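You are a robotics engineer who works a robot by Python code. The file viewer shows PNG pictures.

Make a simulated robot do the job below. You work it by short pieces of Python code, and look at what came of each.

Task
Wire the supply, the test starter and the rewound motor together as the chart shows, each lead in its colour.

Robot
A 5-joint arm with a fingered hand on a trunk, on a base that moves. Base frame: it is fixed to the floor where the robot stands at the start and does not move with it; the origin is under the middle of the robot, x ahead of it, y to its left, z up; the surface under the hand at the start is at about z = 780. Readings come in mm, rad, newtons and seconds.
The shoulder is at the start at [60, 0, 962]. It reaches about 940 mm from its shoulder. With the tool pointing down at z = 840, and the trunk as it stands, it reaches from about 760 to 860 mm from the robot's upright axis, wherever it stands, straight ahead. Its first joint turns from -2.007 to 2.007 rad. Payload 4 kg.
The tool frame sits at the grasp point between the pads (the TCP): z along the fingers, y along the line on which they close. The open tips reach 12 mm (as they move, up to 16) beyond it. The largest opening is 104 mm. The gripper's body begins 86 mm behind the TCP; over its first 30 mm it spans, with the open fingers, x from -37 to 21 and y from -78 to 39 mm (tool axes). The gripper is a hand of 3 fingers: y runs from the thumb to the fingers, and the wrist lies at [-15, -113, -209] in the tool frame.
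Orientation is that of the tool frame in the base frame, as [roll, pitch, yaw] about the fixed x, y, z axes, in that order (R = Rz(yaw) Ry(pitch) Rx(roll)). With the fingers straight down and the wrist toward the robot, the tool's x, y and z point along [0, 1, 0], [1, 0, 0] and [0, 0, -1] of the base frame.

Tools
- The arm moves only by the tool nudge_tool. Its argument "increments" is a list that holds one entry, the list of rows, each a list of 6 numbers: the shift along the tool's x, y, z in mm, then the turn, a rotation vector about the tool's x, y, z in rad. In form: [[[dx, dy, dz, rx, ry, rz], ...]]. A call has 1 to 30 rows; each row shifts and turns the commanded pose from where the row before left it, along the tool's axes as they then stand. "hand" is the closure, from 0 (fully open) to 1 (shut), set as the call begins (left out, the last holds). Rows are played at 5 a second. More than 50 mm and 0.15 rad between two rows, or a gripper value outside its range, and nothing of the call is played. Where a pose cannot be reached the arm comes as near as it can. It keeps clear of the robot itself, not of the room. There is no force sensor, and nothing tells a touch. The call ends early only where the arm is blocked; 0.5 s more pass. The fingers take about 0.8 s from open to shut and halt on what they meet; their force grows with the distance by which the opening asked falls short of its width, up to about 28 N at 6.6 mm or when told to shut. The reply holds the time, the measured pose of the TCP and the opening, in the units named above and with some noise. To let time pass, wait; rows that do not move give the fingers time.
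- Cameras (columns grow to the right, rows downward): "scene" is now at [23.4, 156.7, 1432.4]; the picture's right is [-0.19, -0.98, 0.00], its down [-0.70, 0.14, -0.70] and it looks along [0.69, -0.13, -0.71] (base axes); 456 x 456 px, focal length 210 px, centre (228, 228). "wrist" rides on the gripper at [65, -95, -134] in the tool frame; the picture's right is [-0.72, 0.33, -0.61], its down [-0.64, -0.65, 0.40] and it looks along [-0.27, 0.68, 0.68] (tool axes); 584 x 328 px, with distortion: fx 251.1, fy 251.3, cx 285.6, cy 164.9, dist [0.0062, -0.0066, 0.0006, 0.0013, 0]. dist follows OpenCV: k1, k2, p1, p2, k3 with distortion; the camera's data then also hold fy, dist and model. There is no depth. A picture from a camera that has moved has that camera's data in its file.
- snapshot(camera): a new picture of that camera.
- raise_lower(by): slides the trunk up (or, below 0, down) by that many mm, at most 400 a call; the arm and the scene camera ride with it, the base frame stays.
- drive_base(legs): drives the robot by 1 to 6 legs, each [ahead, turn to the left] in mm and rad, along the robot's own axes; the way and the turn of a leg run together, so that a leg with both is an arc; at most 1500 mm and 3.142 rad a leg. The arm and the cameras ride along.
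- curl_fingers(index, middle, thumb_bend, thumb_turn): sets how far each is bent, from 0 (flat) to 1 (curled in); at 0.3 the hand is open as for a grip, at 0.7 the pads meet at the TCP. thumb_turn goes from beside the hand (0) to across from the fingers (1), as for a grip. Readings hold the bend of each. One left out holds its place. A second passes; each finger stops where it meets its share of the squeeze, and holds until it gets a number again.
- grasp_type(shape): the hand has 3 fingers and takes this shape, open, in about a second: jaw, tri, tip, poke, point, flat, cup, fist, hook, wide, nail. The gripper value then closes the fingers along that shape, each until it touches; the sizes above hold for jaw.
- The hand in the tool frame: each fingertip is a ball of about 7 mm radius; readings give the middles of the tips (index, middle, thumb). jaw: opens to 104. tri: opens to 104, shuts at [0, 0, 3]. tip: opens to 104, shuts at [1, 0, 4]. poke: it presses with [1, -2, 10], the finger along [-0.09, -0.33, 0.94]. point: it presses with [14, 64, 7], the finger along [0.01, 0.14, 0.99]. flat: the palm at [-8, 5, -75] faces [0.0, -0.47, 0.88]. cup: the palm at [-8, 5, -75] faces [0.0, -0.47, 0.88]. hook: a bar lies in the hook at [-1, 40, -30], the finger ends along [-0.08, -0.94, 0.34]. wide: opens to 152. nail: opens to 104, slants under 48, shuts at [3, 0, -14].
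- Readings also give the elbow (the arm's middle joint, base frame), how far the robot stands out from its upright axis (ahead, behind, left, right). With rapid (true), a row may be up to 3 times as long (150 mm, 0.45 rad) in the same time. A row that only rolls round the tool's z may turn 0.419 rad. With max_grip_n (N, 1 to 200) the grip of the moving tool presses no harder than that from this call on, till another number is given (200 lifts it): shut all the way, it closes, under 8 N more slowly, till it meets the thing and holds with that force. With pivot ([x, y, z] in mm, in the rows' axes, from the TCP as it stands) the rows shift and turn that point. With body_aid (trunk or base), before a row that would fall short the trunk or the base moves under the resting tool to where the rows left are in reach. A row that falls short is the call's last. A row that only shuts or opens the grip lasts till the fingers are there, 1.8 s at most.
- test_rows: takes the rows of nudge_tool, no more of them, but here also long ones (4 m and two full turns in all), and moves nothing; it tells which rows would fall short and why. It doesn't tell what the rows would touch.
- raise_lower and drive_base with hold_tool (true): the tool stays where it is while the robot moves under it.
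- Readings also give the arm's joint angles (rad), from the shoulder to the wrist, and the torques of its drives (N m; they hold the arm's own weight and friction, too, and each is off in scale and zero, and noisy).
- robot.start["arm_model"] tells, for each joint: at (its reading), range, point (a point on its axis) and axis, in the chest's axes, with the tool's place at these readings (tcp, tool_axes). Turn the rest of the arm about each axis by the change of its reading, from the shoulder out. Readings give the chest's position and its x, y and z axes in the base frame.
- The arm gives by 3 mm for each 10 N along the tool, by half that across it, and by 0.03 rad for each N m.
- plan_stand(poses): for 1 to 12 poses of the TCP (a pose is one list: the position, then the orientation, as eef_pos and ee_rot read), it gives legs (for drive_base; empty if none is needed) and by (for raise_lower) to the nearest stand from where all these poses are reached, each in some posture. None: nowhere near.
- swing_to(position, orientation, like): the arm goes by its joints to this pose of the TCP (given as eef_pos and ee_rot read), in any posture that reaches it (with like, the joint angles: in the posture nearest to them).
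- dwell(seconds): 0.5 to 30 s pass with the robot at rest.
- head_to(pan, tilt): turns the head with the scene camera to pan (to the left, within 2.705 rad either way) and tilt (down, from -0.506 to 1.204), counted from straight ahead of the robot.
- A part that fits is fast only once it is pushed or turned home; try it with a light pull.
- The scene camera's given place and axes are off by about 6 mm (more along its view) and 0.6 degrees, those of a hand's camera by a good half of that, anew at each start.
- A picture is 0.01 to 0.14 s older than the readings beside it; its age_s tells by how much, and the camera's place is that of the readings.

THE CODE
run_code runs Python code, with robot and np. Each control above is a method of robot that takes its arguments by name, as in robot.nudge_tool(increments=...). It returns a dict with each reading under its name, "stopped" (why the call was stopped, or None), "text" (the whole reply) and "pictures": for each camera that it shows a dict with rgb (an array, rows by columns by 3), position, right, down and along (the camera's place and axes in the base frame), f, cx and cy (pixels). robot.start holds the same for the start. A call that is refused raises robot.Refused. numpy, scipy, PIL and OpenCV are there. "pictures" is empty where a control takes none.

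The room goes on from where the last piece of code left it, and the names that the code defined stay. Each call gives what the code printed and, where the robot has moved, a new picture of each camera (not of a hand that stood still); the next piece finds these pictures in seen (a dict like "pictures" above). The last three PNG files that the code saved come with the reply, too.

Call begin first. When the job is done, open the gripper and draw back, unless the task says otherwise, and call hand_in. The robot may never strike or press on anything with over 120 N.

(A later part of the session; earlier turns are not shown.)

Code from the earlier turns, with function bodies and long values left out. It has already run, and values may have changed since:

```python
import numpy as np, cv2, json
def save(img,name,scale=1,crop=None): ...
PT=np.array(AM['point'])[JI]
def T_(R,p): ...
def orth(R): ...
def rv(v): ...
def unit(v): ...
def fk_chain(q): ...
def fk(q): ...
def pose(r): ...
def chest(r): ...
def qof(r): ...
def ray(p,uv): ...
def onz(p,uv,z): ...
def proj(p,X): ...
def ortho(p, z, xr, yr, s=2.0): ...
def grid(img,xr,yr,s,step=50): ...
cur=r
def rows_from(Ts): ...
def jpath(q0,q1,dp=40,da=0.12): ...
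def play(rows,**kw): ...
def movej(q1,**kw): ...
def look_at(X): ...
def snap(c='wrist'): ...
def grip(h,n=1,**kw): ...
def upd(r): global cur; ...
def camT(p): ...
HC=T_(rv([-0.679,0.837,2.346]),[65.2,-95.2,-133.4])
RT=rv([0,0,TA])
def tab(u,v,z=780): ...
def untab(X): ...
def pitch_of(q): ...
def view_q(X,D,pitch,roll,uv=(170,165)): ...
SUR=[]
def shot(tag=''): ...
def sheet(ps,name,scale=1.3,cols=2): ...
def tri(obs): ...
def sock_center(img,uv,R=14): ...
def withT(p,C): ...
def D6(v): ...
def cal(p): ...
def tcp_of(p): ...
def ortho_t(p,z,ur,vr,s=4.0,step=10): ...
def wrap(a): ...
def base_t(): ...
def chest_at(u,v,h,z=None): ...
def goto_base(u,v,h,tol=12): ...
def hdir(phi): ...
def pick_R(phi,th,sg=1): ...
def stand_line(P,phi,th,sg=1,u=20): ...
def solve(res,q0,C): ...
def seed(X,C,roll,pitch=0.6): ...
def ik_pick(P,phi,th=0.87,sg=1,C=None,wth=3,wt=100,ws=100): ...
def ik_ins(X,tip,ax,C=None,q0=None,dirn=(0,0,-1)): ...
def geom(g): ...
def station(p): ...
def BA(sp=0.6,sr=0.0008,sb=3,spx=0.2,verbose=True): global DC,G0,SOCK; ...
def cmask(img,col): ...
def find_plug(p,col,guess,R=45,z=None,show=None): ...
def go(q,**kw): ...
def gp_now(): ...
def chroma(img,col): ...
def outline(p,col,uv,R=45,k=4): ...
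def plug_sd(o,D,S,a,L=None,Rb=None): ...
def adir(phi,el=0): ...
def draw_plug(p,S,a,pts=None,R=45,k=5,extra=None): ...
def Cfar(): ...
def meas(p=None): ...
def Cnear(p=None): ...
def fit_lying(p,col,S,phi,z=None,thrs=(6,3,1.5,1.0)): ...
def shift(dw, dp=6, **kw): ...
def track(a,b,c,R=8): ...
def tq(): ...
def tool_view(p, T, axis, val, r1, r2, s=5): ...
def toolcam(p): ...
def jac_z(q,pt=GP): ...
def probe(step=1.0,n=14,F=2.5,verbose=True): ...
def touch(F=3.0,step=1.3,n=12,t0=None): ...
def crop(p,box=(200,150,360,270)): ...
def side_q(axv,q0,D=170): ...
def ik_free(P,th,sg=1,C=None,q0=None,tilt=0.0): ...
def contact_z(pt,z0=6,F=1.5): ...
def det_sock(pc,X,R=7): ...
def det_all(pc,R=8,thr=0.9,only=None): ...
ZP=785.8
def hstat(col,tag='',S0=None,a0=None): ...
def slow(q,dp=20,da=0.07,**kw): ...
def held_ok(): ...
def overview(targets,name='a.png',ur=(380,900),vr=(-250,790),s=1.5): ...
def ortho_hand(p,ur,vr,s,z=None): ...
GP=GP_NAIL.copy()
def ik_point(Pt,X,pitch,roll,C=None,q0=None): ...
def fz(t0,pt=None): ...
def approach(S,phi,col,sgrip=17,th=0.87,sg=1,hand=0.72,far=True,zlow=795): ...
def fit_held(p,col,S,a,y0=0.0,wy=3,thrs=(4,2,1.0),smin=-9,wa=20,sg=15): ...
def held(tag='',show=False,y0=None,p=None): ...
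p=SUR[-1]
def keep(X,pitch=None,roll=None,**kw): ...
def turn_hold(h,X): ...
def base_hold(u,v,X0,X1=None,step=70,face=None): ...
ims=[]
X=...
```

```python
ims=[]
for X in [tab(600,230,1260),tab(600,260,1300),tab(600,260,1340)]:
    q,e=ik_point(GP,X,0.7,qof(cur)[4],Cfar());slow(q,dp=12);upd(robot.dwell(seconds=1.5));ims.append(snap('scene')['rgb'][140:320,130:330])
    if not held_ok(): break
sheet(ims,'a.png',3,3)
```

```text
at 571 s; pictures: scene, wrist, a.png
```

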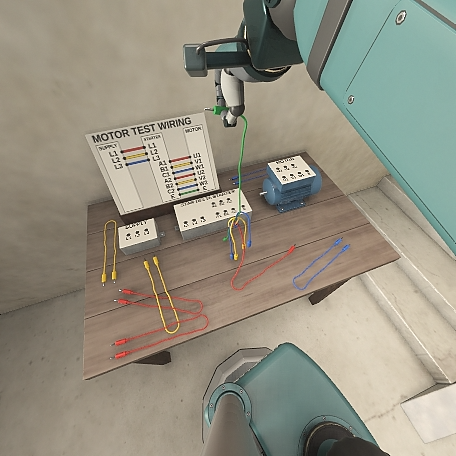

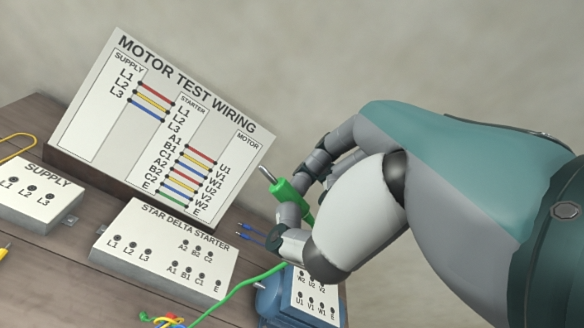

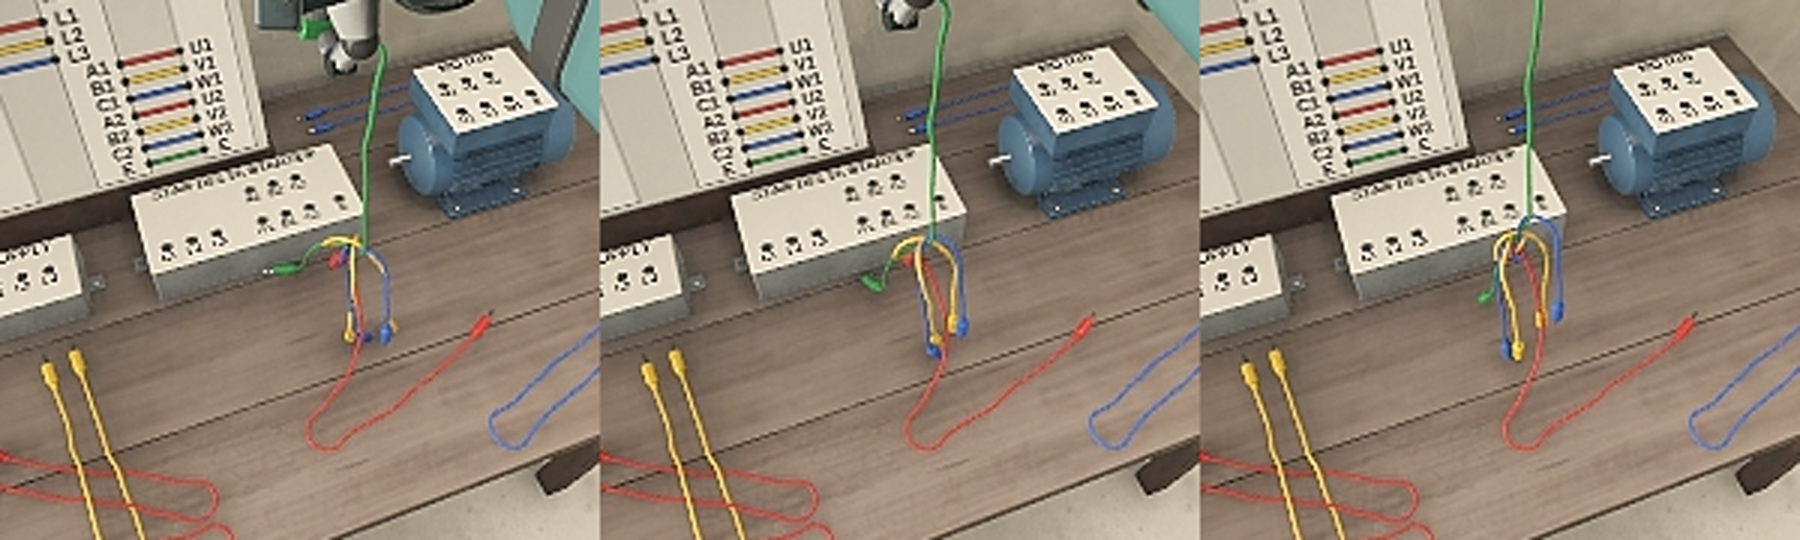

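```python
r=upd(robot.raise_lower(by=-130,hold_tool=True));print(r['chest position'],untab(r['eef_pos']),qof(r))
look_at(tab(600,250,1000));p=snap('scene');print(untab(p['position']))
save(p['rgb'],'a.png',7,(160,160,300,320))
```

```text
[139.9, 271.3, 1060.5] [ 603.348  256.713 1325.6  ] [-1.33   0.042  1.332  0.902  0.143]
[ 270.312  372.848 1520.6  ]
at 575 s; pictures: scene, wrist, a.png
```

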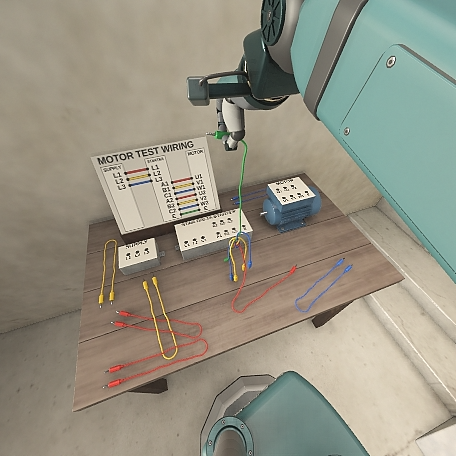

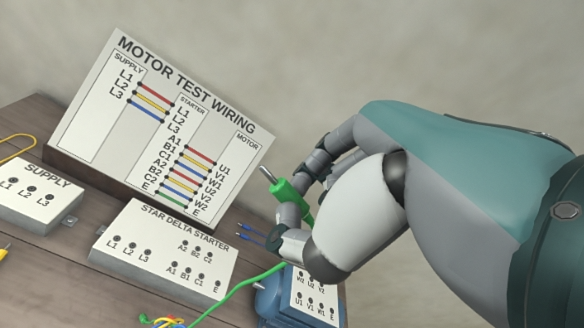

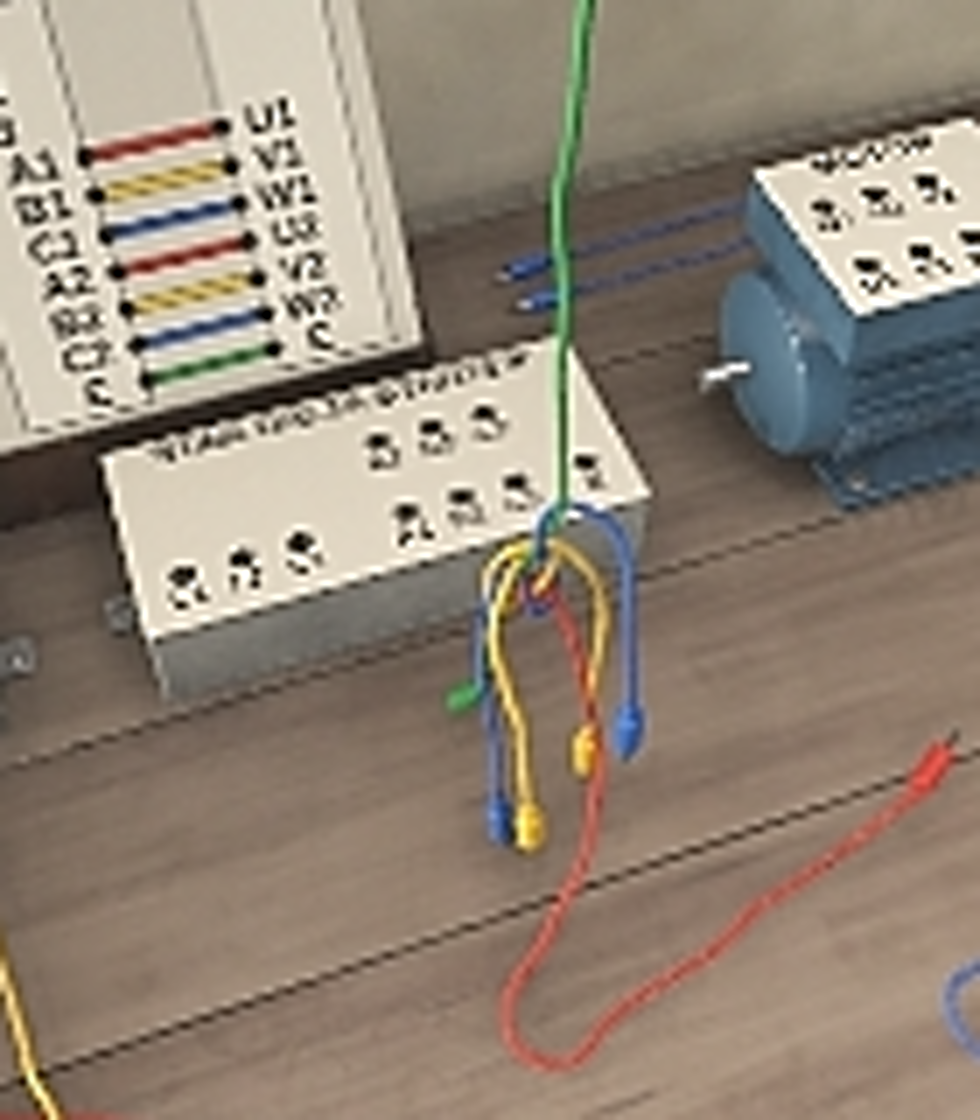

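```python
def jiggle(dw,n=5):
    q0=qof(cur);C=Cfar();X=(C@fk(q0)@np.r_[GP,1])[:3]
    qa,_=ik_point(GP,X+dw,pitch_of(q0),q0[4],C)
    rows=rows_from([fk(q) for q in [q0,qa]*n+[q0]])
    return upd(robot.nudge_tool(increments=[rows]))
ims=[]
for dw in [[0,0,48],RT@[0,45,15],[0,0,48]]:
    jiggle(np.array(dw,float));upd(robot.dwell(seconds=1.5));ims.append(snap('scene')['rgb'][170:330,170:310]);print(cur['width'])
sheet(ims,'a.png',4,3)
```

```text
6.0
6.0
5.9
at 591 s; pictures: scene, wrist, a.png
```

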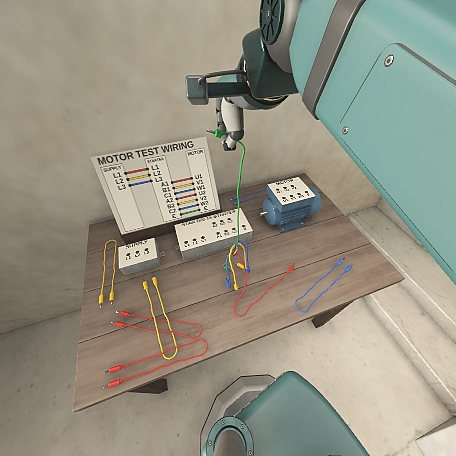

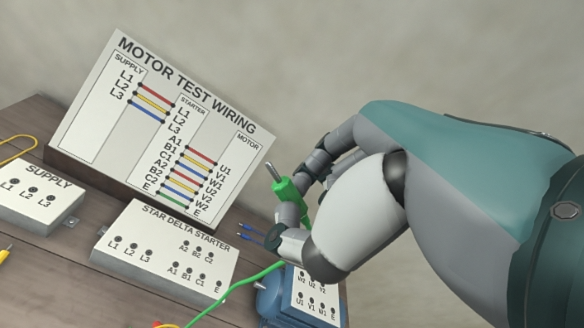

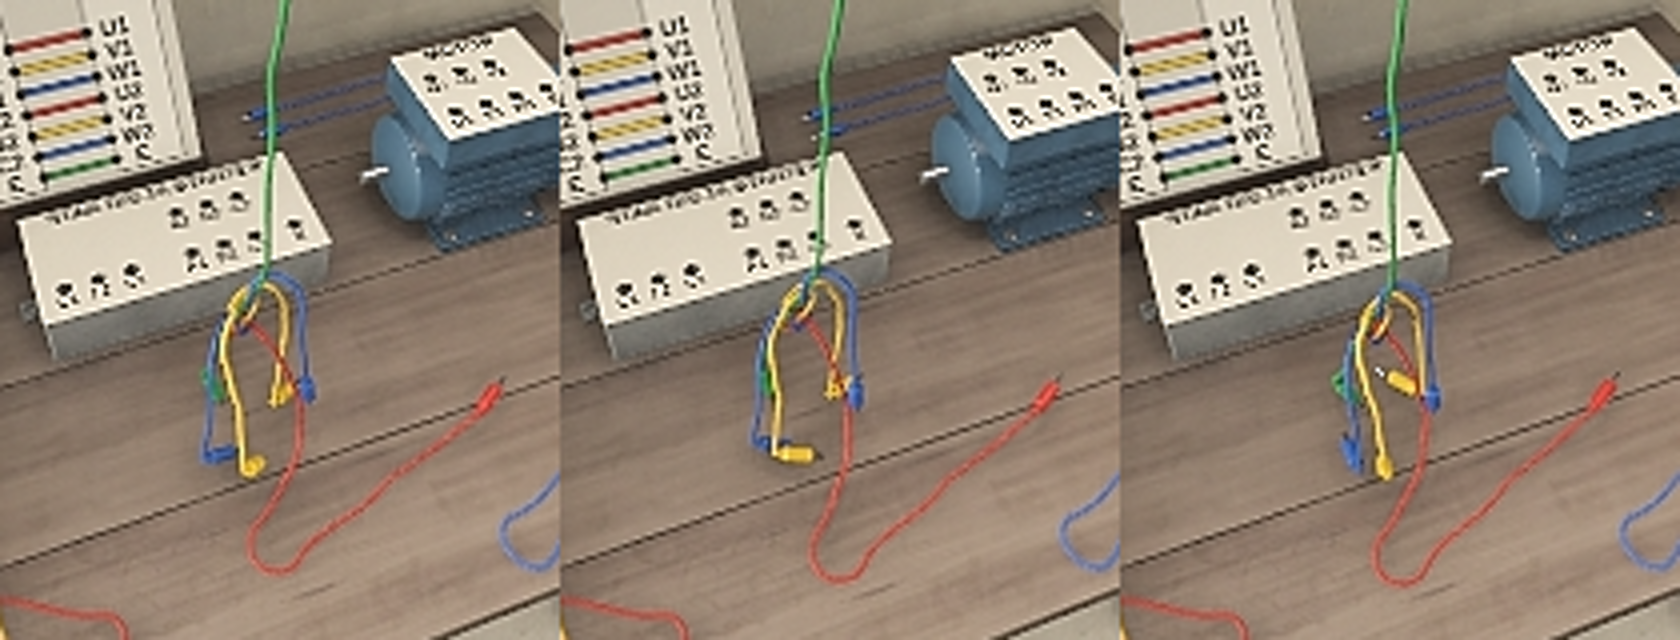

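```python
ims=[]
for k in range(3):
    shift([0,0,45],dp=15)
    jiggle(np.array([0,0,48.]),7);upd(robot.dwell(seconds=1.0));ims.append(snap('scene')['rgb'][170:330,170:310]);print(cur['width'],untab(gp_now()))
    if not held_ok(): break
sheet(ims,'a.png',4,3)
```

```text
6.0 [ 598.447  259.966 1388.243]
5.3 [ 600.793  261.093 1428.545]
5.2 [ 600.197  259.305 1476.25 ]
at 616 s; pictures: scene, wrist, a.png
```

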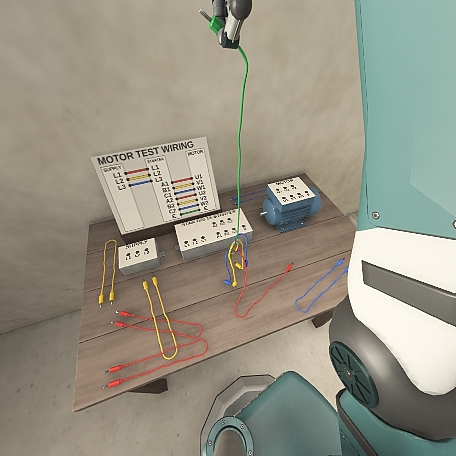

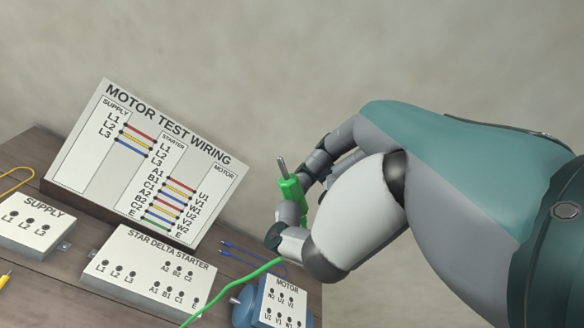

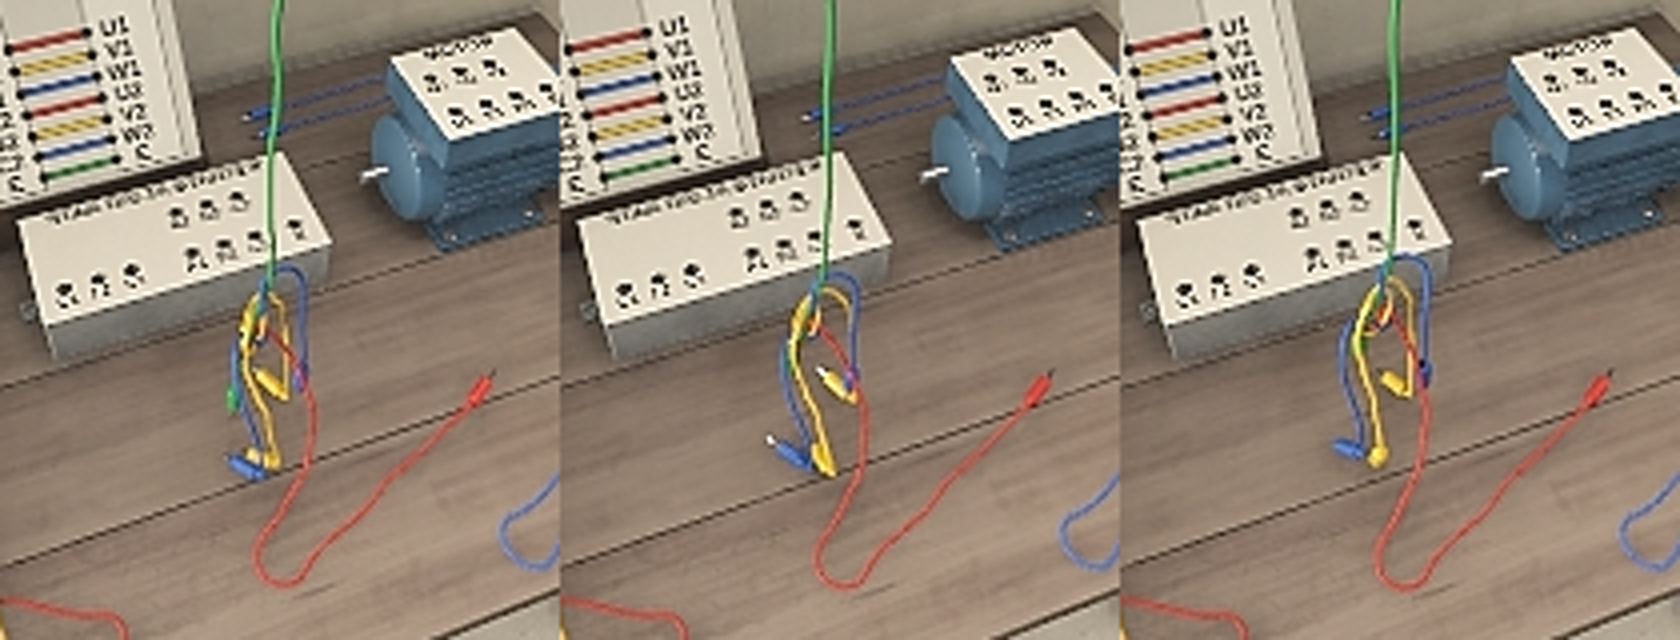

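```python
ims=[]
for k in range(3):
    shift([0,0,35],dp=15)
    jiggle(np.array([0,0,45.]),5);upd(robot.dwell(seconds=1.0));ims.append(snap('scene')['rgb'][170:330,170:310]);print(cur['width'],untab(gp_now()))
    if not held_ok(): break
sheet(ims,'a.png',4,3)
```

```text
5.2 [ 584.68   259.629 1484.947]
5.2 [ 566.582  259.987 1497.639]
5.2 [ 553.521  258.047 1504.339]
at 629 s; pictures: scene, wrist, a.png
```

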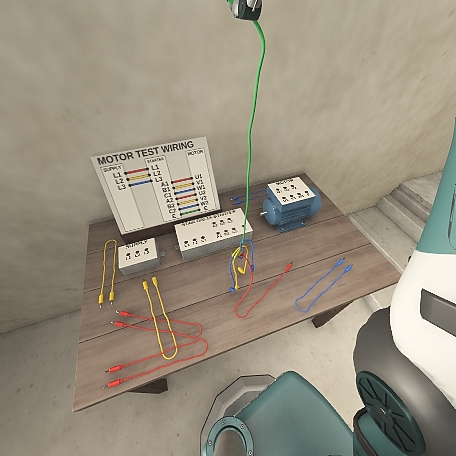

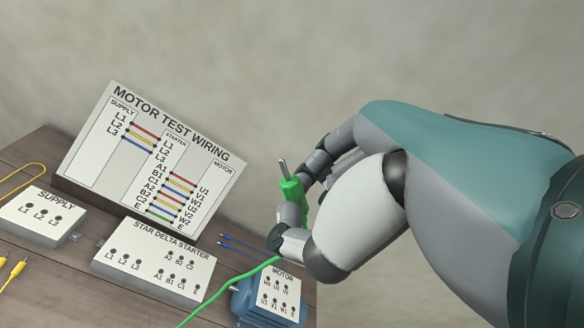

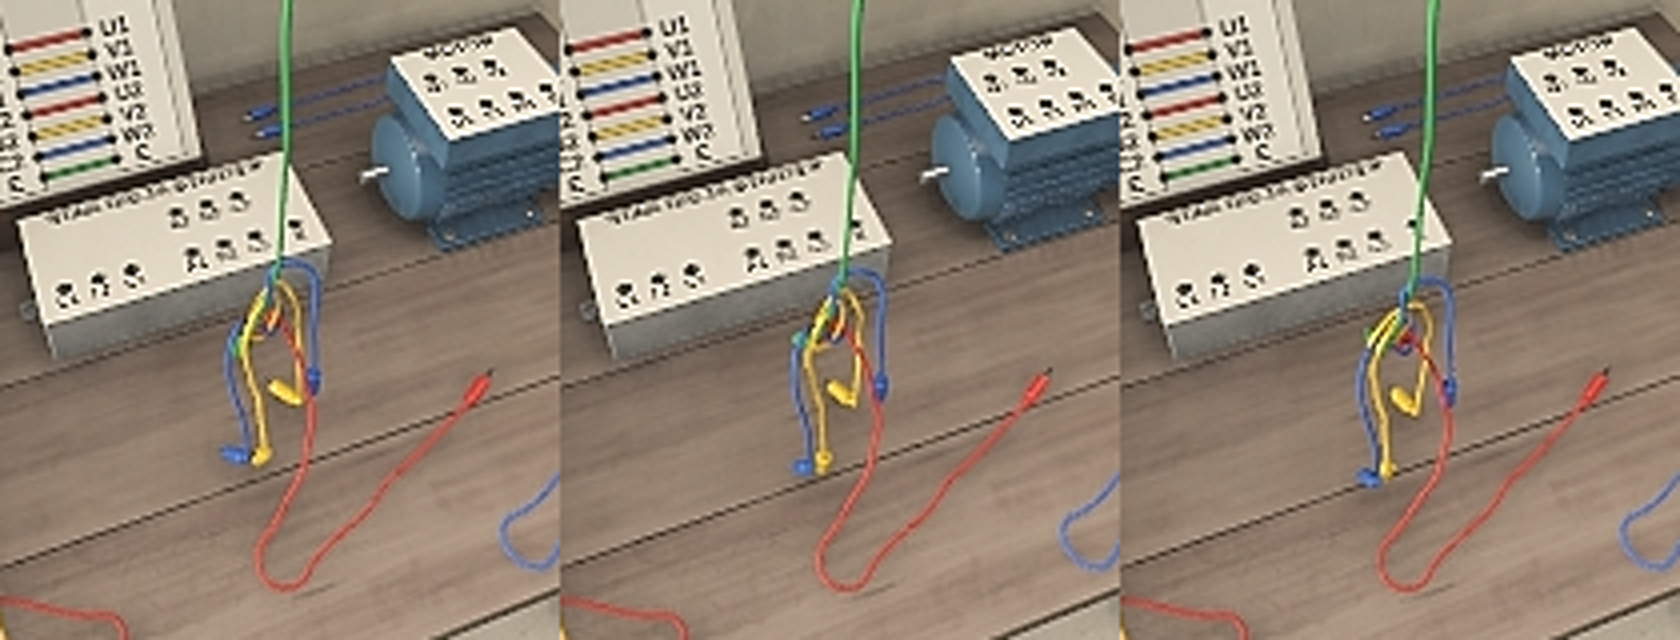

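```python
upd(robot.raise_lower(by=60));keep(tab(600,270,1500));upd(robot.raise_lower(by=60));keep(tab(620,280,1520));upd(robot.raise_lower(by=60));keep(tab(620,280,1550))
look_at(tab(600,250,950))
ims=[snap('scene')['rgb'][160:300,170:290]]
for k in range(2):
    jiggle(np.array([0,0,45.]),6);upd(robot.dwell(seconds=1.0));ims.append(snap('scene')['rgb'][160:300,170:290]);print(cur['width'],untab(gp_now()))
    if not held_ok(): break
sheet(ims,'a.png',5,3)
```

```text
5.6 [ 619.269  280.084 1549.157]
0.1 [ 618.128  279.49  1550.259]
at 646 s; pictures: scene, wrist, a.png
```

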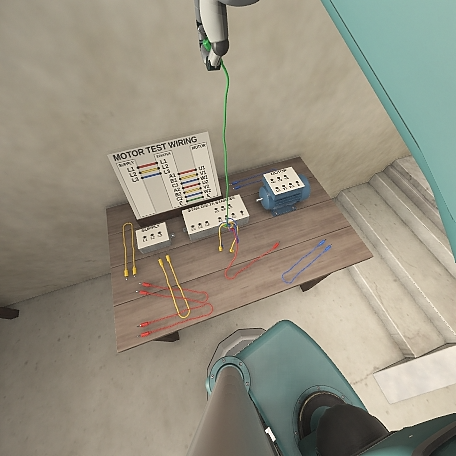

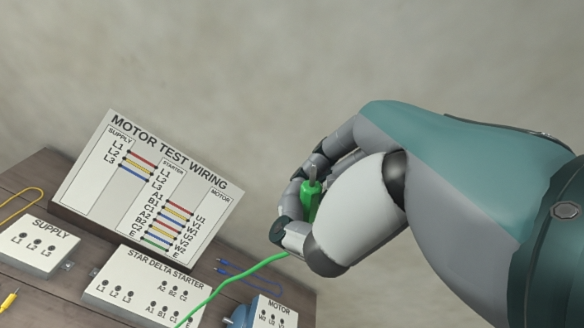

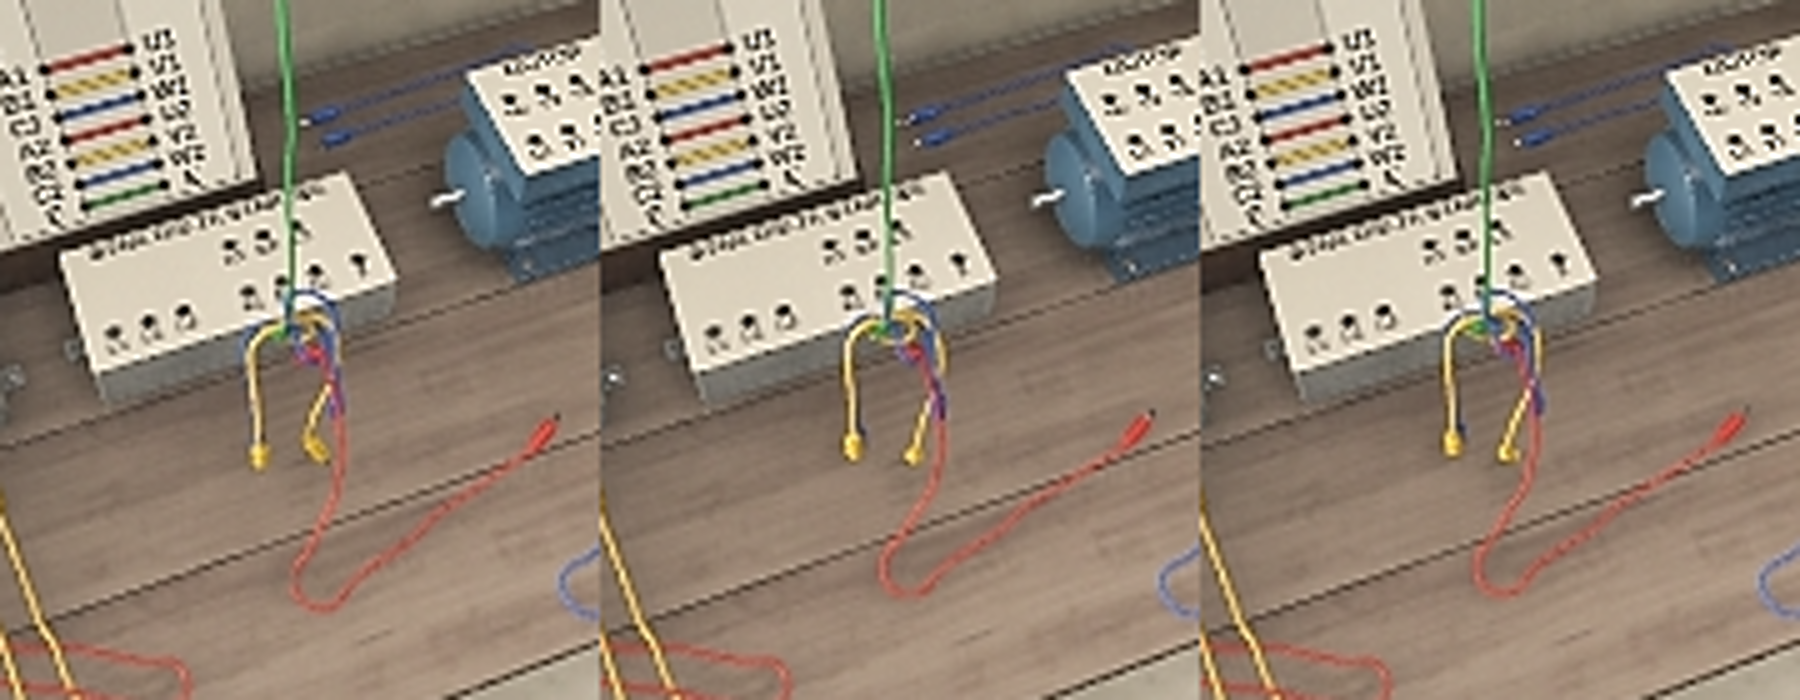

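```python
def path(pts,pitch=None,roll=None,dp=20):
    for X in pts:
        q0=qof(cur);q,e=ik_point(GP,X,pitch_of(q0) if pitch is None else pitch,q0[4] if roll is None else roll,Cfar())
        if e>3: print('short',e)
        slow(q,dp=dp)
path([tab(620,290,1490),tab(630,350,1420),tab(640,420,1340)])
ims=[snap('scene')['rgb'][150:320,130:330]]
upd(robot.raise_lower(by=-60));path([tab(640,330,1250)]);upd(robot.raise_lower(by=-60));path([tab(640,200,1130)]);upd(robot.raise_lower(by=-60))
look_at(tab(600,250,800))
ims.append(snap('scene')['rgb'][150:320,130:330])
sheet(ims,'a.png',4.3,2);print(cur['chest position'],untab(gp_now()))
```

```text
[139.7, 271.1, 1060.8] [ 640.625  198.839 1071.558]
at 662 s; pictures: scene, wrist, a.png
```

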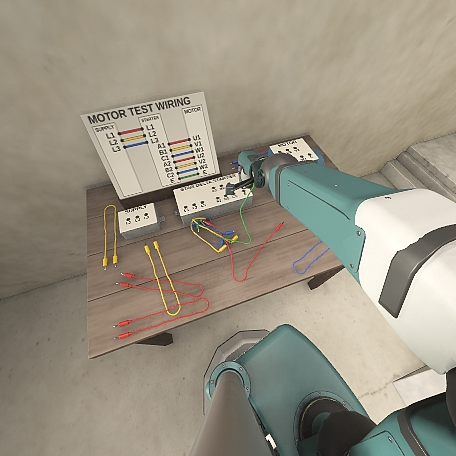

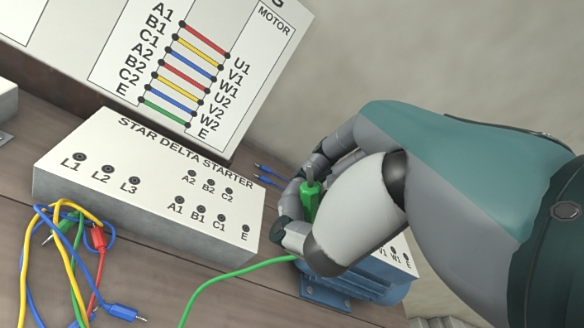

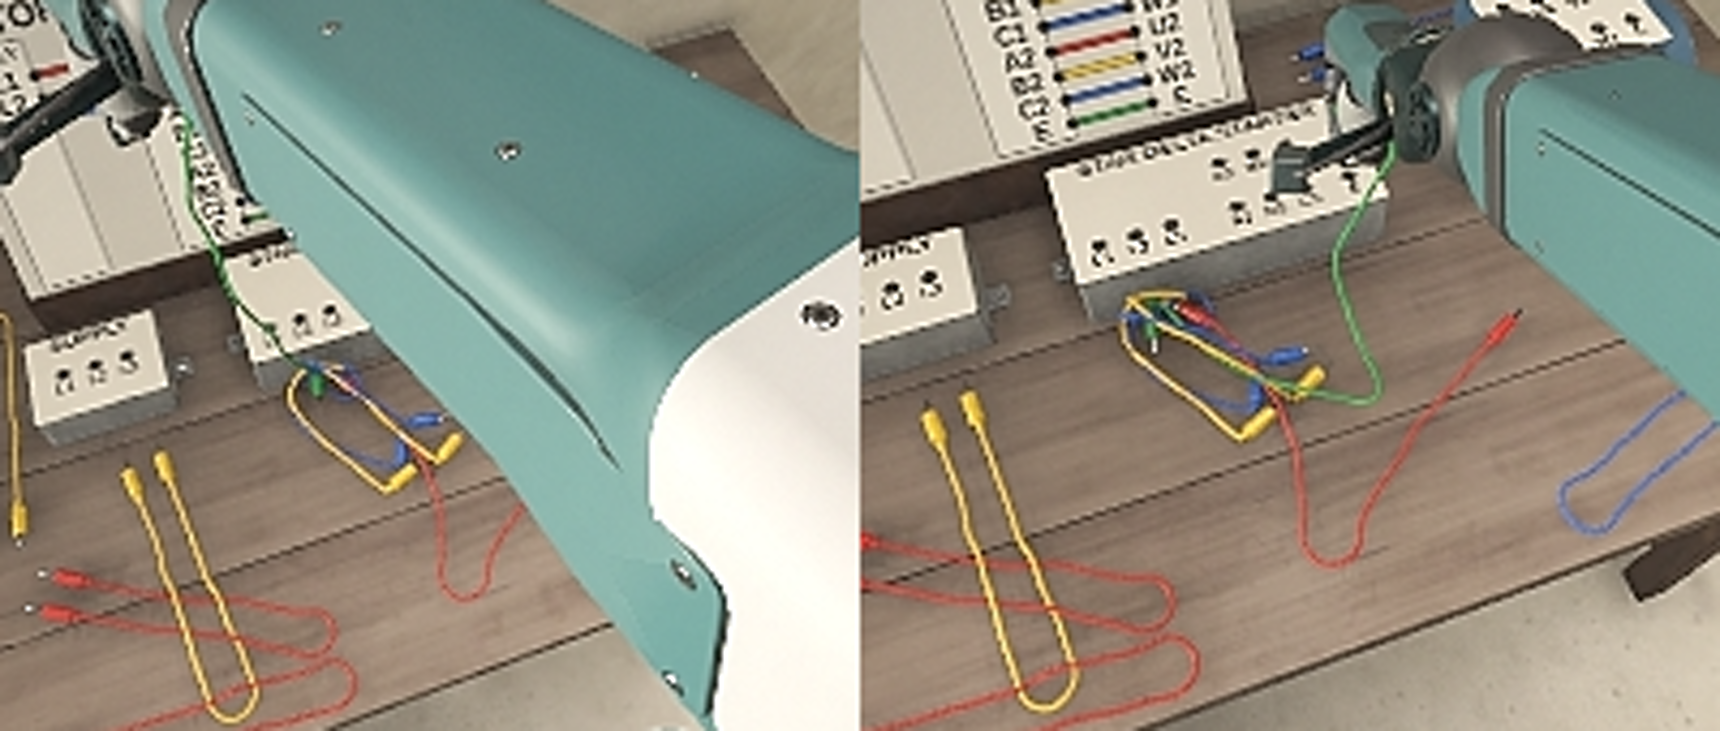

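```python
path([tab(620,60,980)]);slow(ik_free(tab(635,-50,900),0.0));slow(ik_free(tab(635,-70,835),0.0),dp=10);slow(ik_free(tab(635,-90,803),0.0),dp=8)
grip(0.7,4);shift([0,0,130],dp=15)
ps=[shot('g')]
grip(0.85,1)
for X,D,pitch,roll in [(tab(660,330,790),215,1.25,1.0),(tab(660,330,790),215,1.1,-0.3)]:
    q,e=view_q(X,D+45,pitch,roll,(165,170));T=Cfar()@fk(q);print(e,untab(T[:3,3]),untab((T@HC)[:3,3]))
    if len(ps)==1: path([tab(600,200,950)])
    if T[2,3]>855: go(q);ps.append(shot('knot'))
sheet([p['rgb'][:, :330] for p in ps[1:]],'a.png',2.8,2);save(ps[0]['rgb'],'b.png',1)
```

```text
2.604892696897332e-13 [583.102 258.264 865.816] [ 587.109  289.778 1039.311]
3.43714720612747e-13 [673.224 265.048 902.398] [ 583.609  326.129 1041.494]
at 684 s; pictures: scene, wrist, a.png, b.png
```

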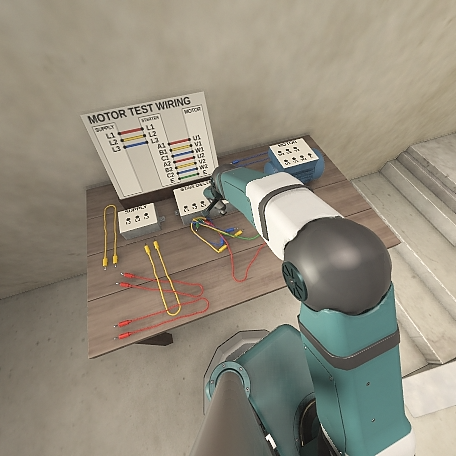

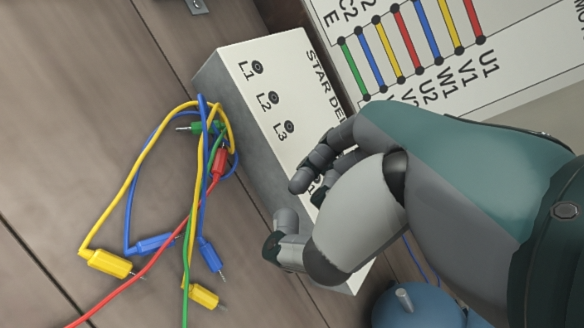

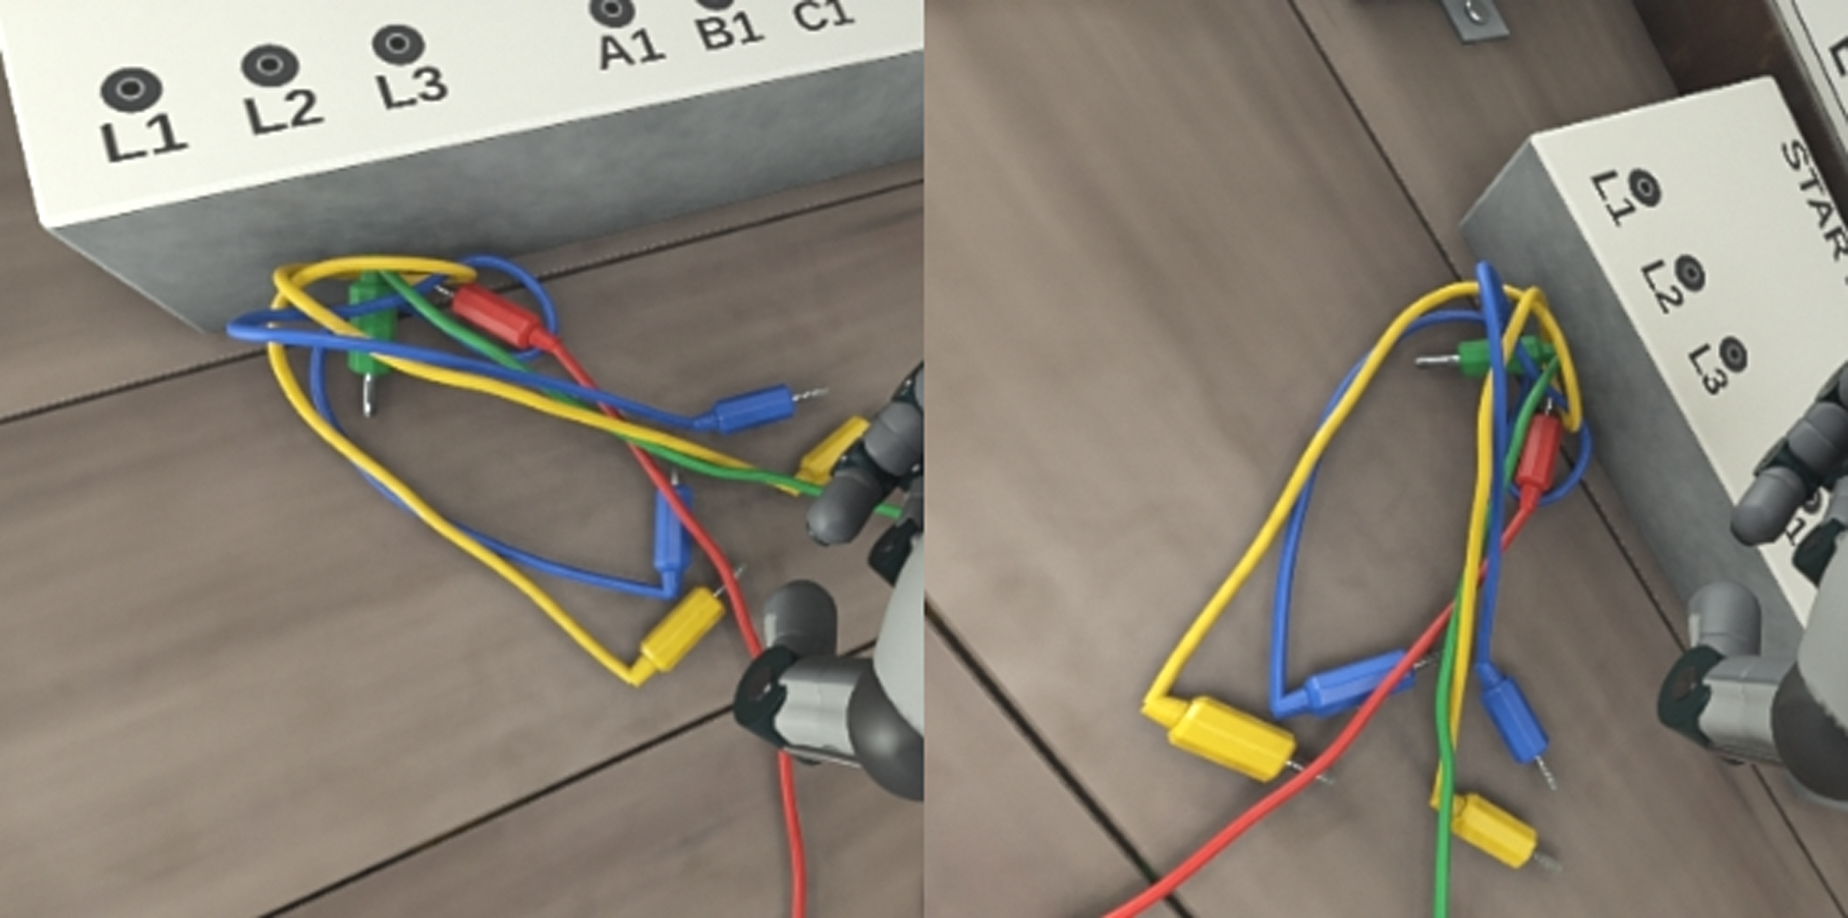

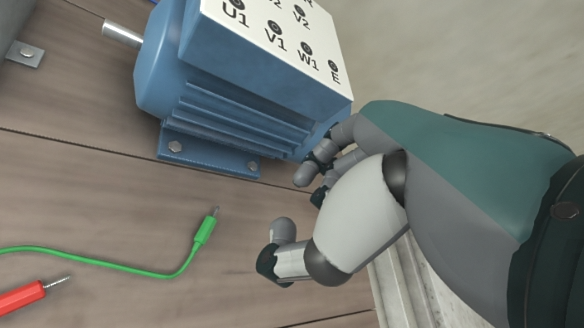

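```python
def guess(p,uvS,uvR):
    A=onz(cal(p),[uvS,uvR],ZP);d=untab(A[0]-A[1]);return A[0],np.arctan2(d[1],d[0])
S,phi=guess(ps[0],(212,218),(198,243))
S,phi,im=fit_lying(ps[0],'green',S,phi,z=ZP)
def alpha_at(X):
    c=chest(cur);J=(c@np.r_[PT[0],1])[:3];d=untab(X-J);return np.arctan2(d[1],d[0])
def phi_for(P,th=np.radians(15),sg=1):
    q=ik_free(np.r_[P[:2],787],th,sg);R=(Cfar()@fk(q))[:3,:3];y=untab(R[:,1]);return wrap(np.arctan2(y[1],y[0])+sg*np.pi/2)
print(np.degrees(alpha_at(S)),np.degrees(phi_for(S)))
path([tab(620,100,960)])
upd(robot.grasp_type(shape='poke'));print(cur['fingertips'])
GP_POKE=np.array(cur['fingertips'][0]);GP=GP_POKE.copy()
go(ik_free(S+[0,0,60]-hdir(phi)*20+RT@[0,-40,0],0));p=shot('g');S,phi,im=fit_lying(p,'green',S,phi,z=ZP)
```

```text
fit green [660.256 -98.704 785.8  ] phi -26.4 n 96 rms 0.22
-29.468054051834887 39.32549386499453
[[1.0, 7.2, 4.4], [-8.2, -2.8, -41.6], [11.7, 1.3, -38.7]]
fit green [659.131 -99.015 785.8  ] phi -26.4 n 126 rms 0.19
at 690 s; pictures: scene, wrist
```

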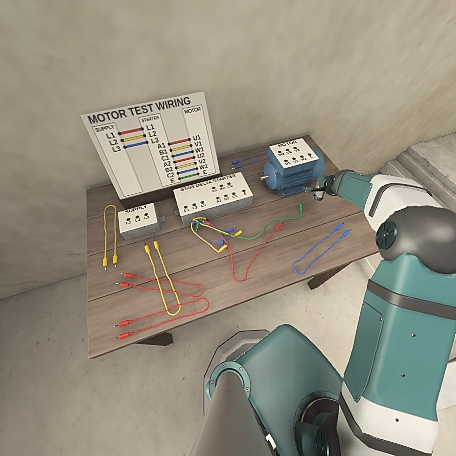

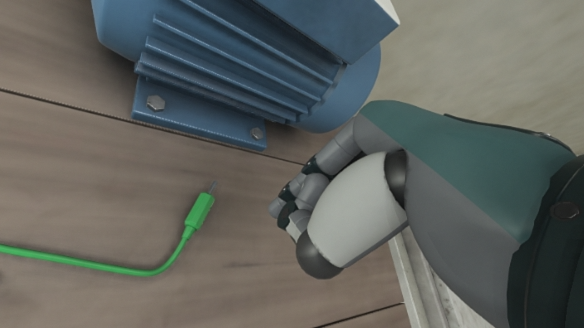

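```python
def follow(pts,C,pitch=None,roll=None,dp=8,**kw):
    q0=qof(cur);pitch=pitch_of(q0) if pitch is None else pitch;roll=q0[4] if roll is None else roll
    rows=[]
    for X in pts:
        q,e=ik_point(GP,X,pitch,roll,C)
        if e>2: print('follow short',round(e,1))
        rows+=jpath(q0,q,dp=dp,da=0.06);q0=q
    return play(rows,**kw)
def sweep(S,phi,phi1,rad=34,z=790.3,lift=50):
    H=S-hdir(phi)*39;dphi=wrap(phi1-phi);sg=np.sign(dphi)
    off=np.arcsin(14.2/rad)
    a0=phi-sg*(off+0.25);a1=phi+dphi-sg*off
    pts=[np.r_[(H+hdir(a)*rad)[:2],z] for a in np.linspace(a0,a1,max(3,int(abs(a1-a0)/0.15)))]
    follow([pts[0]+[0,0,35]],Cfar(),dp=30);follow([pts[0]+[0,0,8]],Cnear(),dp=20);C=Cnear();t0=tq()
    follow(pts,C);print('F',round(fz(t0),1));
    back=pts[-1]-sg*hdir(a1+np.pi/2)*4
    follow([back,back+[0,0,lift]],C,dp=15)
    return H+hdir(phi1)*39,phi1
S2,phi2=sweep(S,phi,np.radians(42))
follow([np.r_[(S2-hdir(phi2)*45)[:2],840]],Cfar(),dp=30);p=shot('g')
S,phi,im=fit_lying(p,'green',S2,phi2,z=ZP,thrs=(12,6,3,1.5,1));save(im,'a.png')
```

```text
F 0.2
fit green [667.918 -65.546 785.8  ] phi -14.0 n 116 rms 0.18
at 697 s; pictures: scene, wrist, a.png
```

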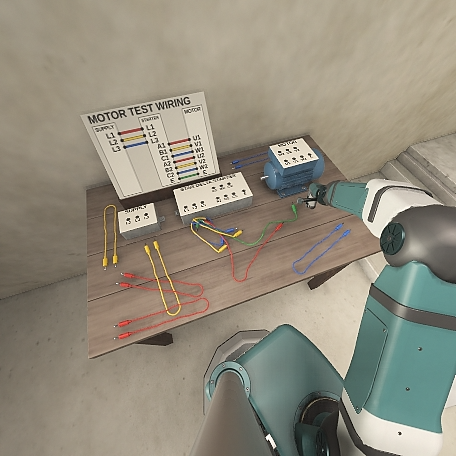

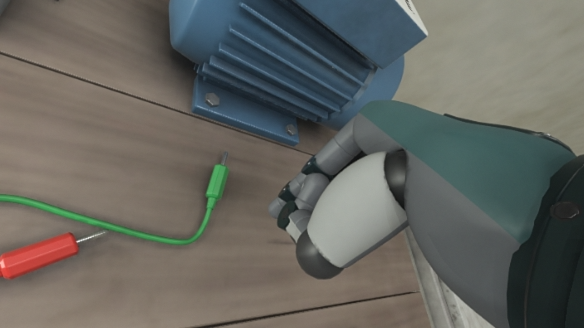

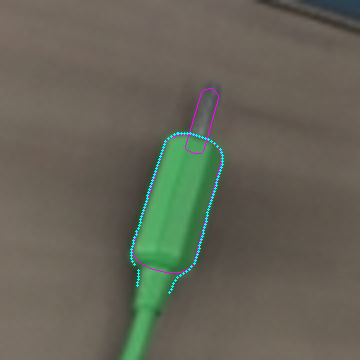

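```python
def sweep(S,phi,phi1,sc=-22,sp=9,z=789.6,lift=50):
    H=S+hdir(phi)*sc;dphi=wrap(phi1-phi);sg=np.sign(dphi)
    f=lambda a,lat:np.r_[(H+hdir(a)*(sp-sc)-sg*hdir(a+np.pi/2)*lat)[:2],z]
    pts=[f(phi,19)]+[f(a,9.5) for a in np.linspace(phi,phi+dphi,max(3,int(abs(dphi)/0.15)))]
    follow([pts[0]+[0,0,35]],Cfar(),dp=30);follow([pts[0]+[0,0,8]],Cnear(),dp=20);C=Cnear();t0=tq()
    follow(pts,C);print('F',round(fz(t0),1));
    back=f(phi+dphi,14)
    follow([back,back+[0,0,lift]],C,dp=15)
    return H-hdir(phi1)*sc,phi1
S2,phi2=sweep(S,phi,np.radians(42))
follow([np.r_[(S2-hdir(phi2)*45)[:2],840]],Cfar(),dp=30);p=shot('g')
S,phi,im=fit_lying(p,'green',S2,phi2,z=ZP,thrs=(12,6,3,1.5,1));save(im,'a.png')
```

```text
F 0.5
fit green [672.412 -56.47  785.8  ] phi -9.2 n 118 rms 0.18
at 703 s; pictures: scene, wrist, a.png
```

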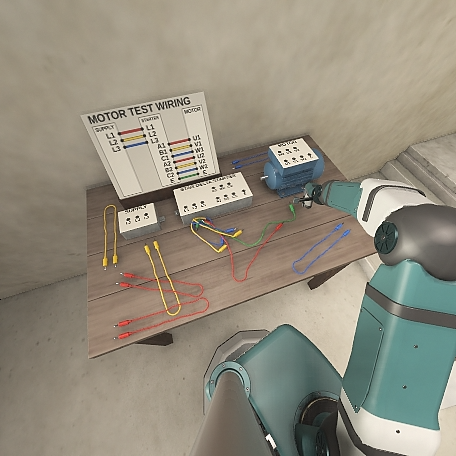

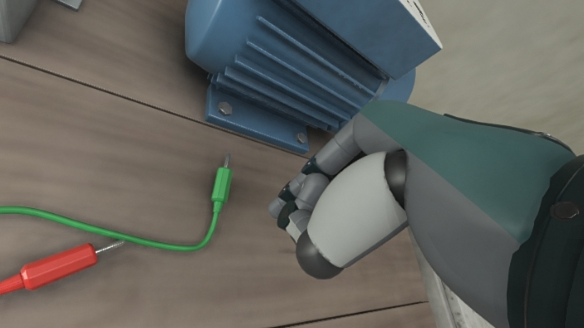

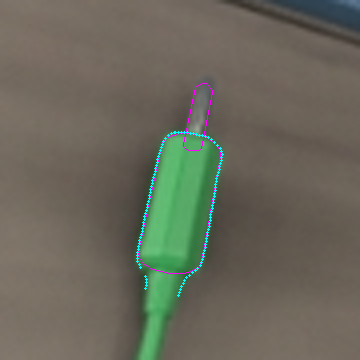

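```python
phi1=np.radians(50);sc=-30;sp=7;z=789.6
H=S+hdir(phi)*sc;dphi=wrap(phi1-phi);sg=np.sign(dphi)
f_=lambda a,lat:np.r_[(H+hdir(a)*(sp-sc)-sg*hdir(a+np.pi/2)*lat)[:2],z]
follow([f_(phi,21)+[0,0,35]],Cfar(),dp=30);follow([f_(phi,21)+[0,0,8]],Cnear(),dp=20);C=Cnear();t0=tq()
follow([f_(phi,21)],C);ims=[crop(shot(),(180,130,340,290))]
for a in np.linspace(phi,phi1,5):
    follow([f_(a,9.5)],C);p=shot();ims.append(crop(p,(180,130,340,290)));print(untab((meas(p)@np.r_[GP,1])[:3]),untab(f_(a,9.5)),round(fz(t0),1),cur['fingertips'][0])
sheet(ims,'a.png',3,3)
```

```text
[676.978 -67.017 790.911] [677.812 -66.963 789.6  ] 0.2 [1.7, -1.0, 2.8]
[679.302 -57.493 789.76 ] [680.548 -57.519 789.6  ] 0.4 [1.7, -1.0, 2.8]
[679.035 -47.439 789.175] [680.783 -47.69  789.6  ] 0.2 [1.7, -1.0, 2.8]
[679.841 -36.478 792.476] [678.501 -38.126 789.6  ] 0.9 [1.9, 0.6, 2.7]
[674.4   -28.805 791.353] [673.854 -29.462 789.6  ] 0.9 [1.7, 1.1, 3.3]
at 709 s; pictures: scene, wrist, a.png
```

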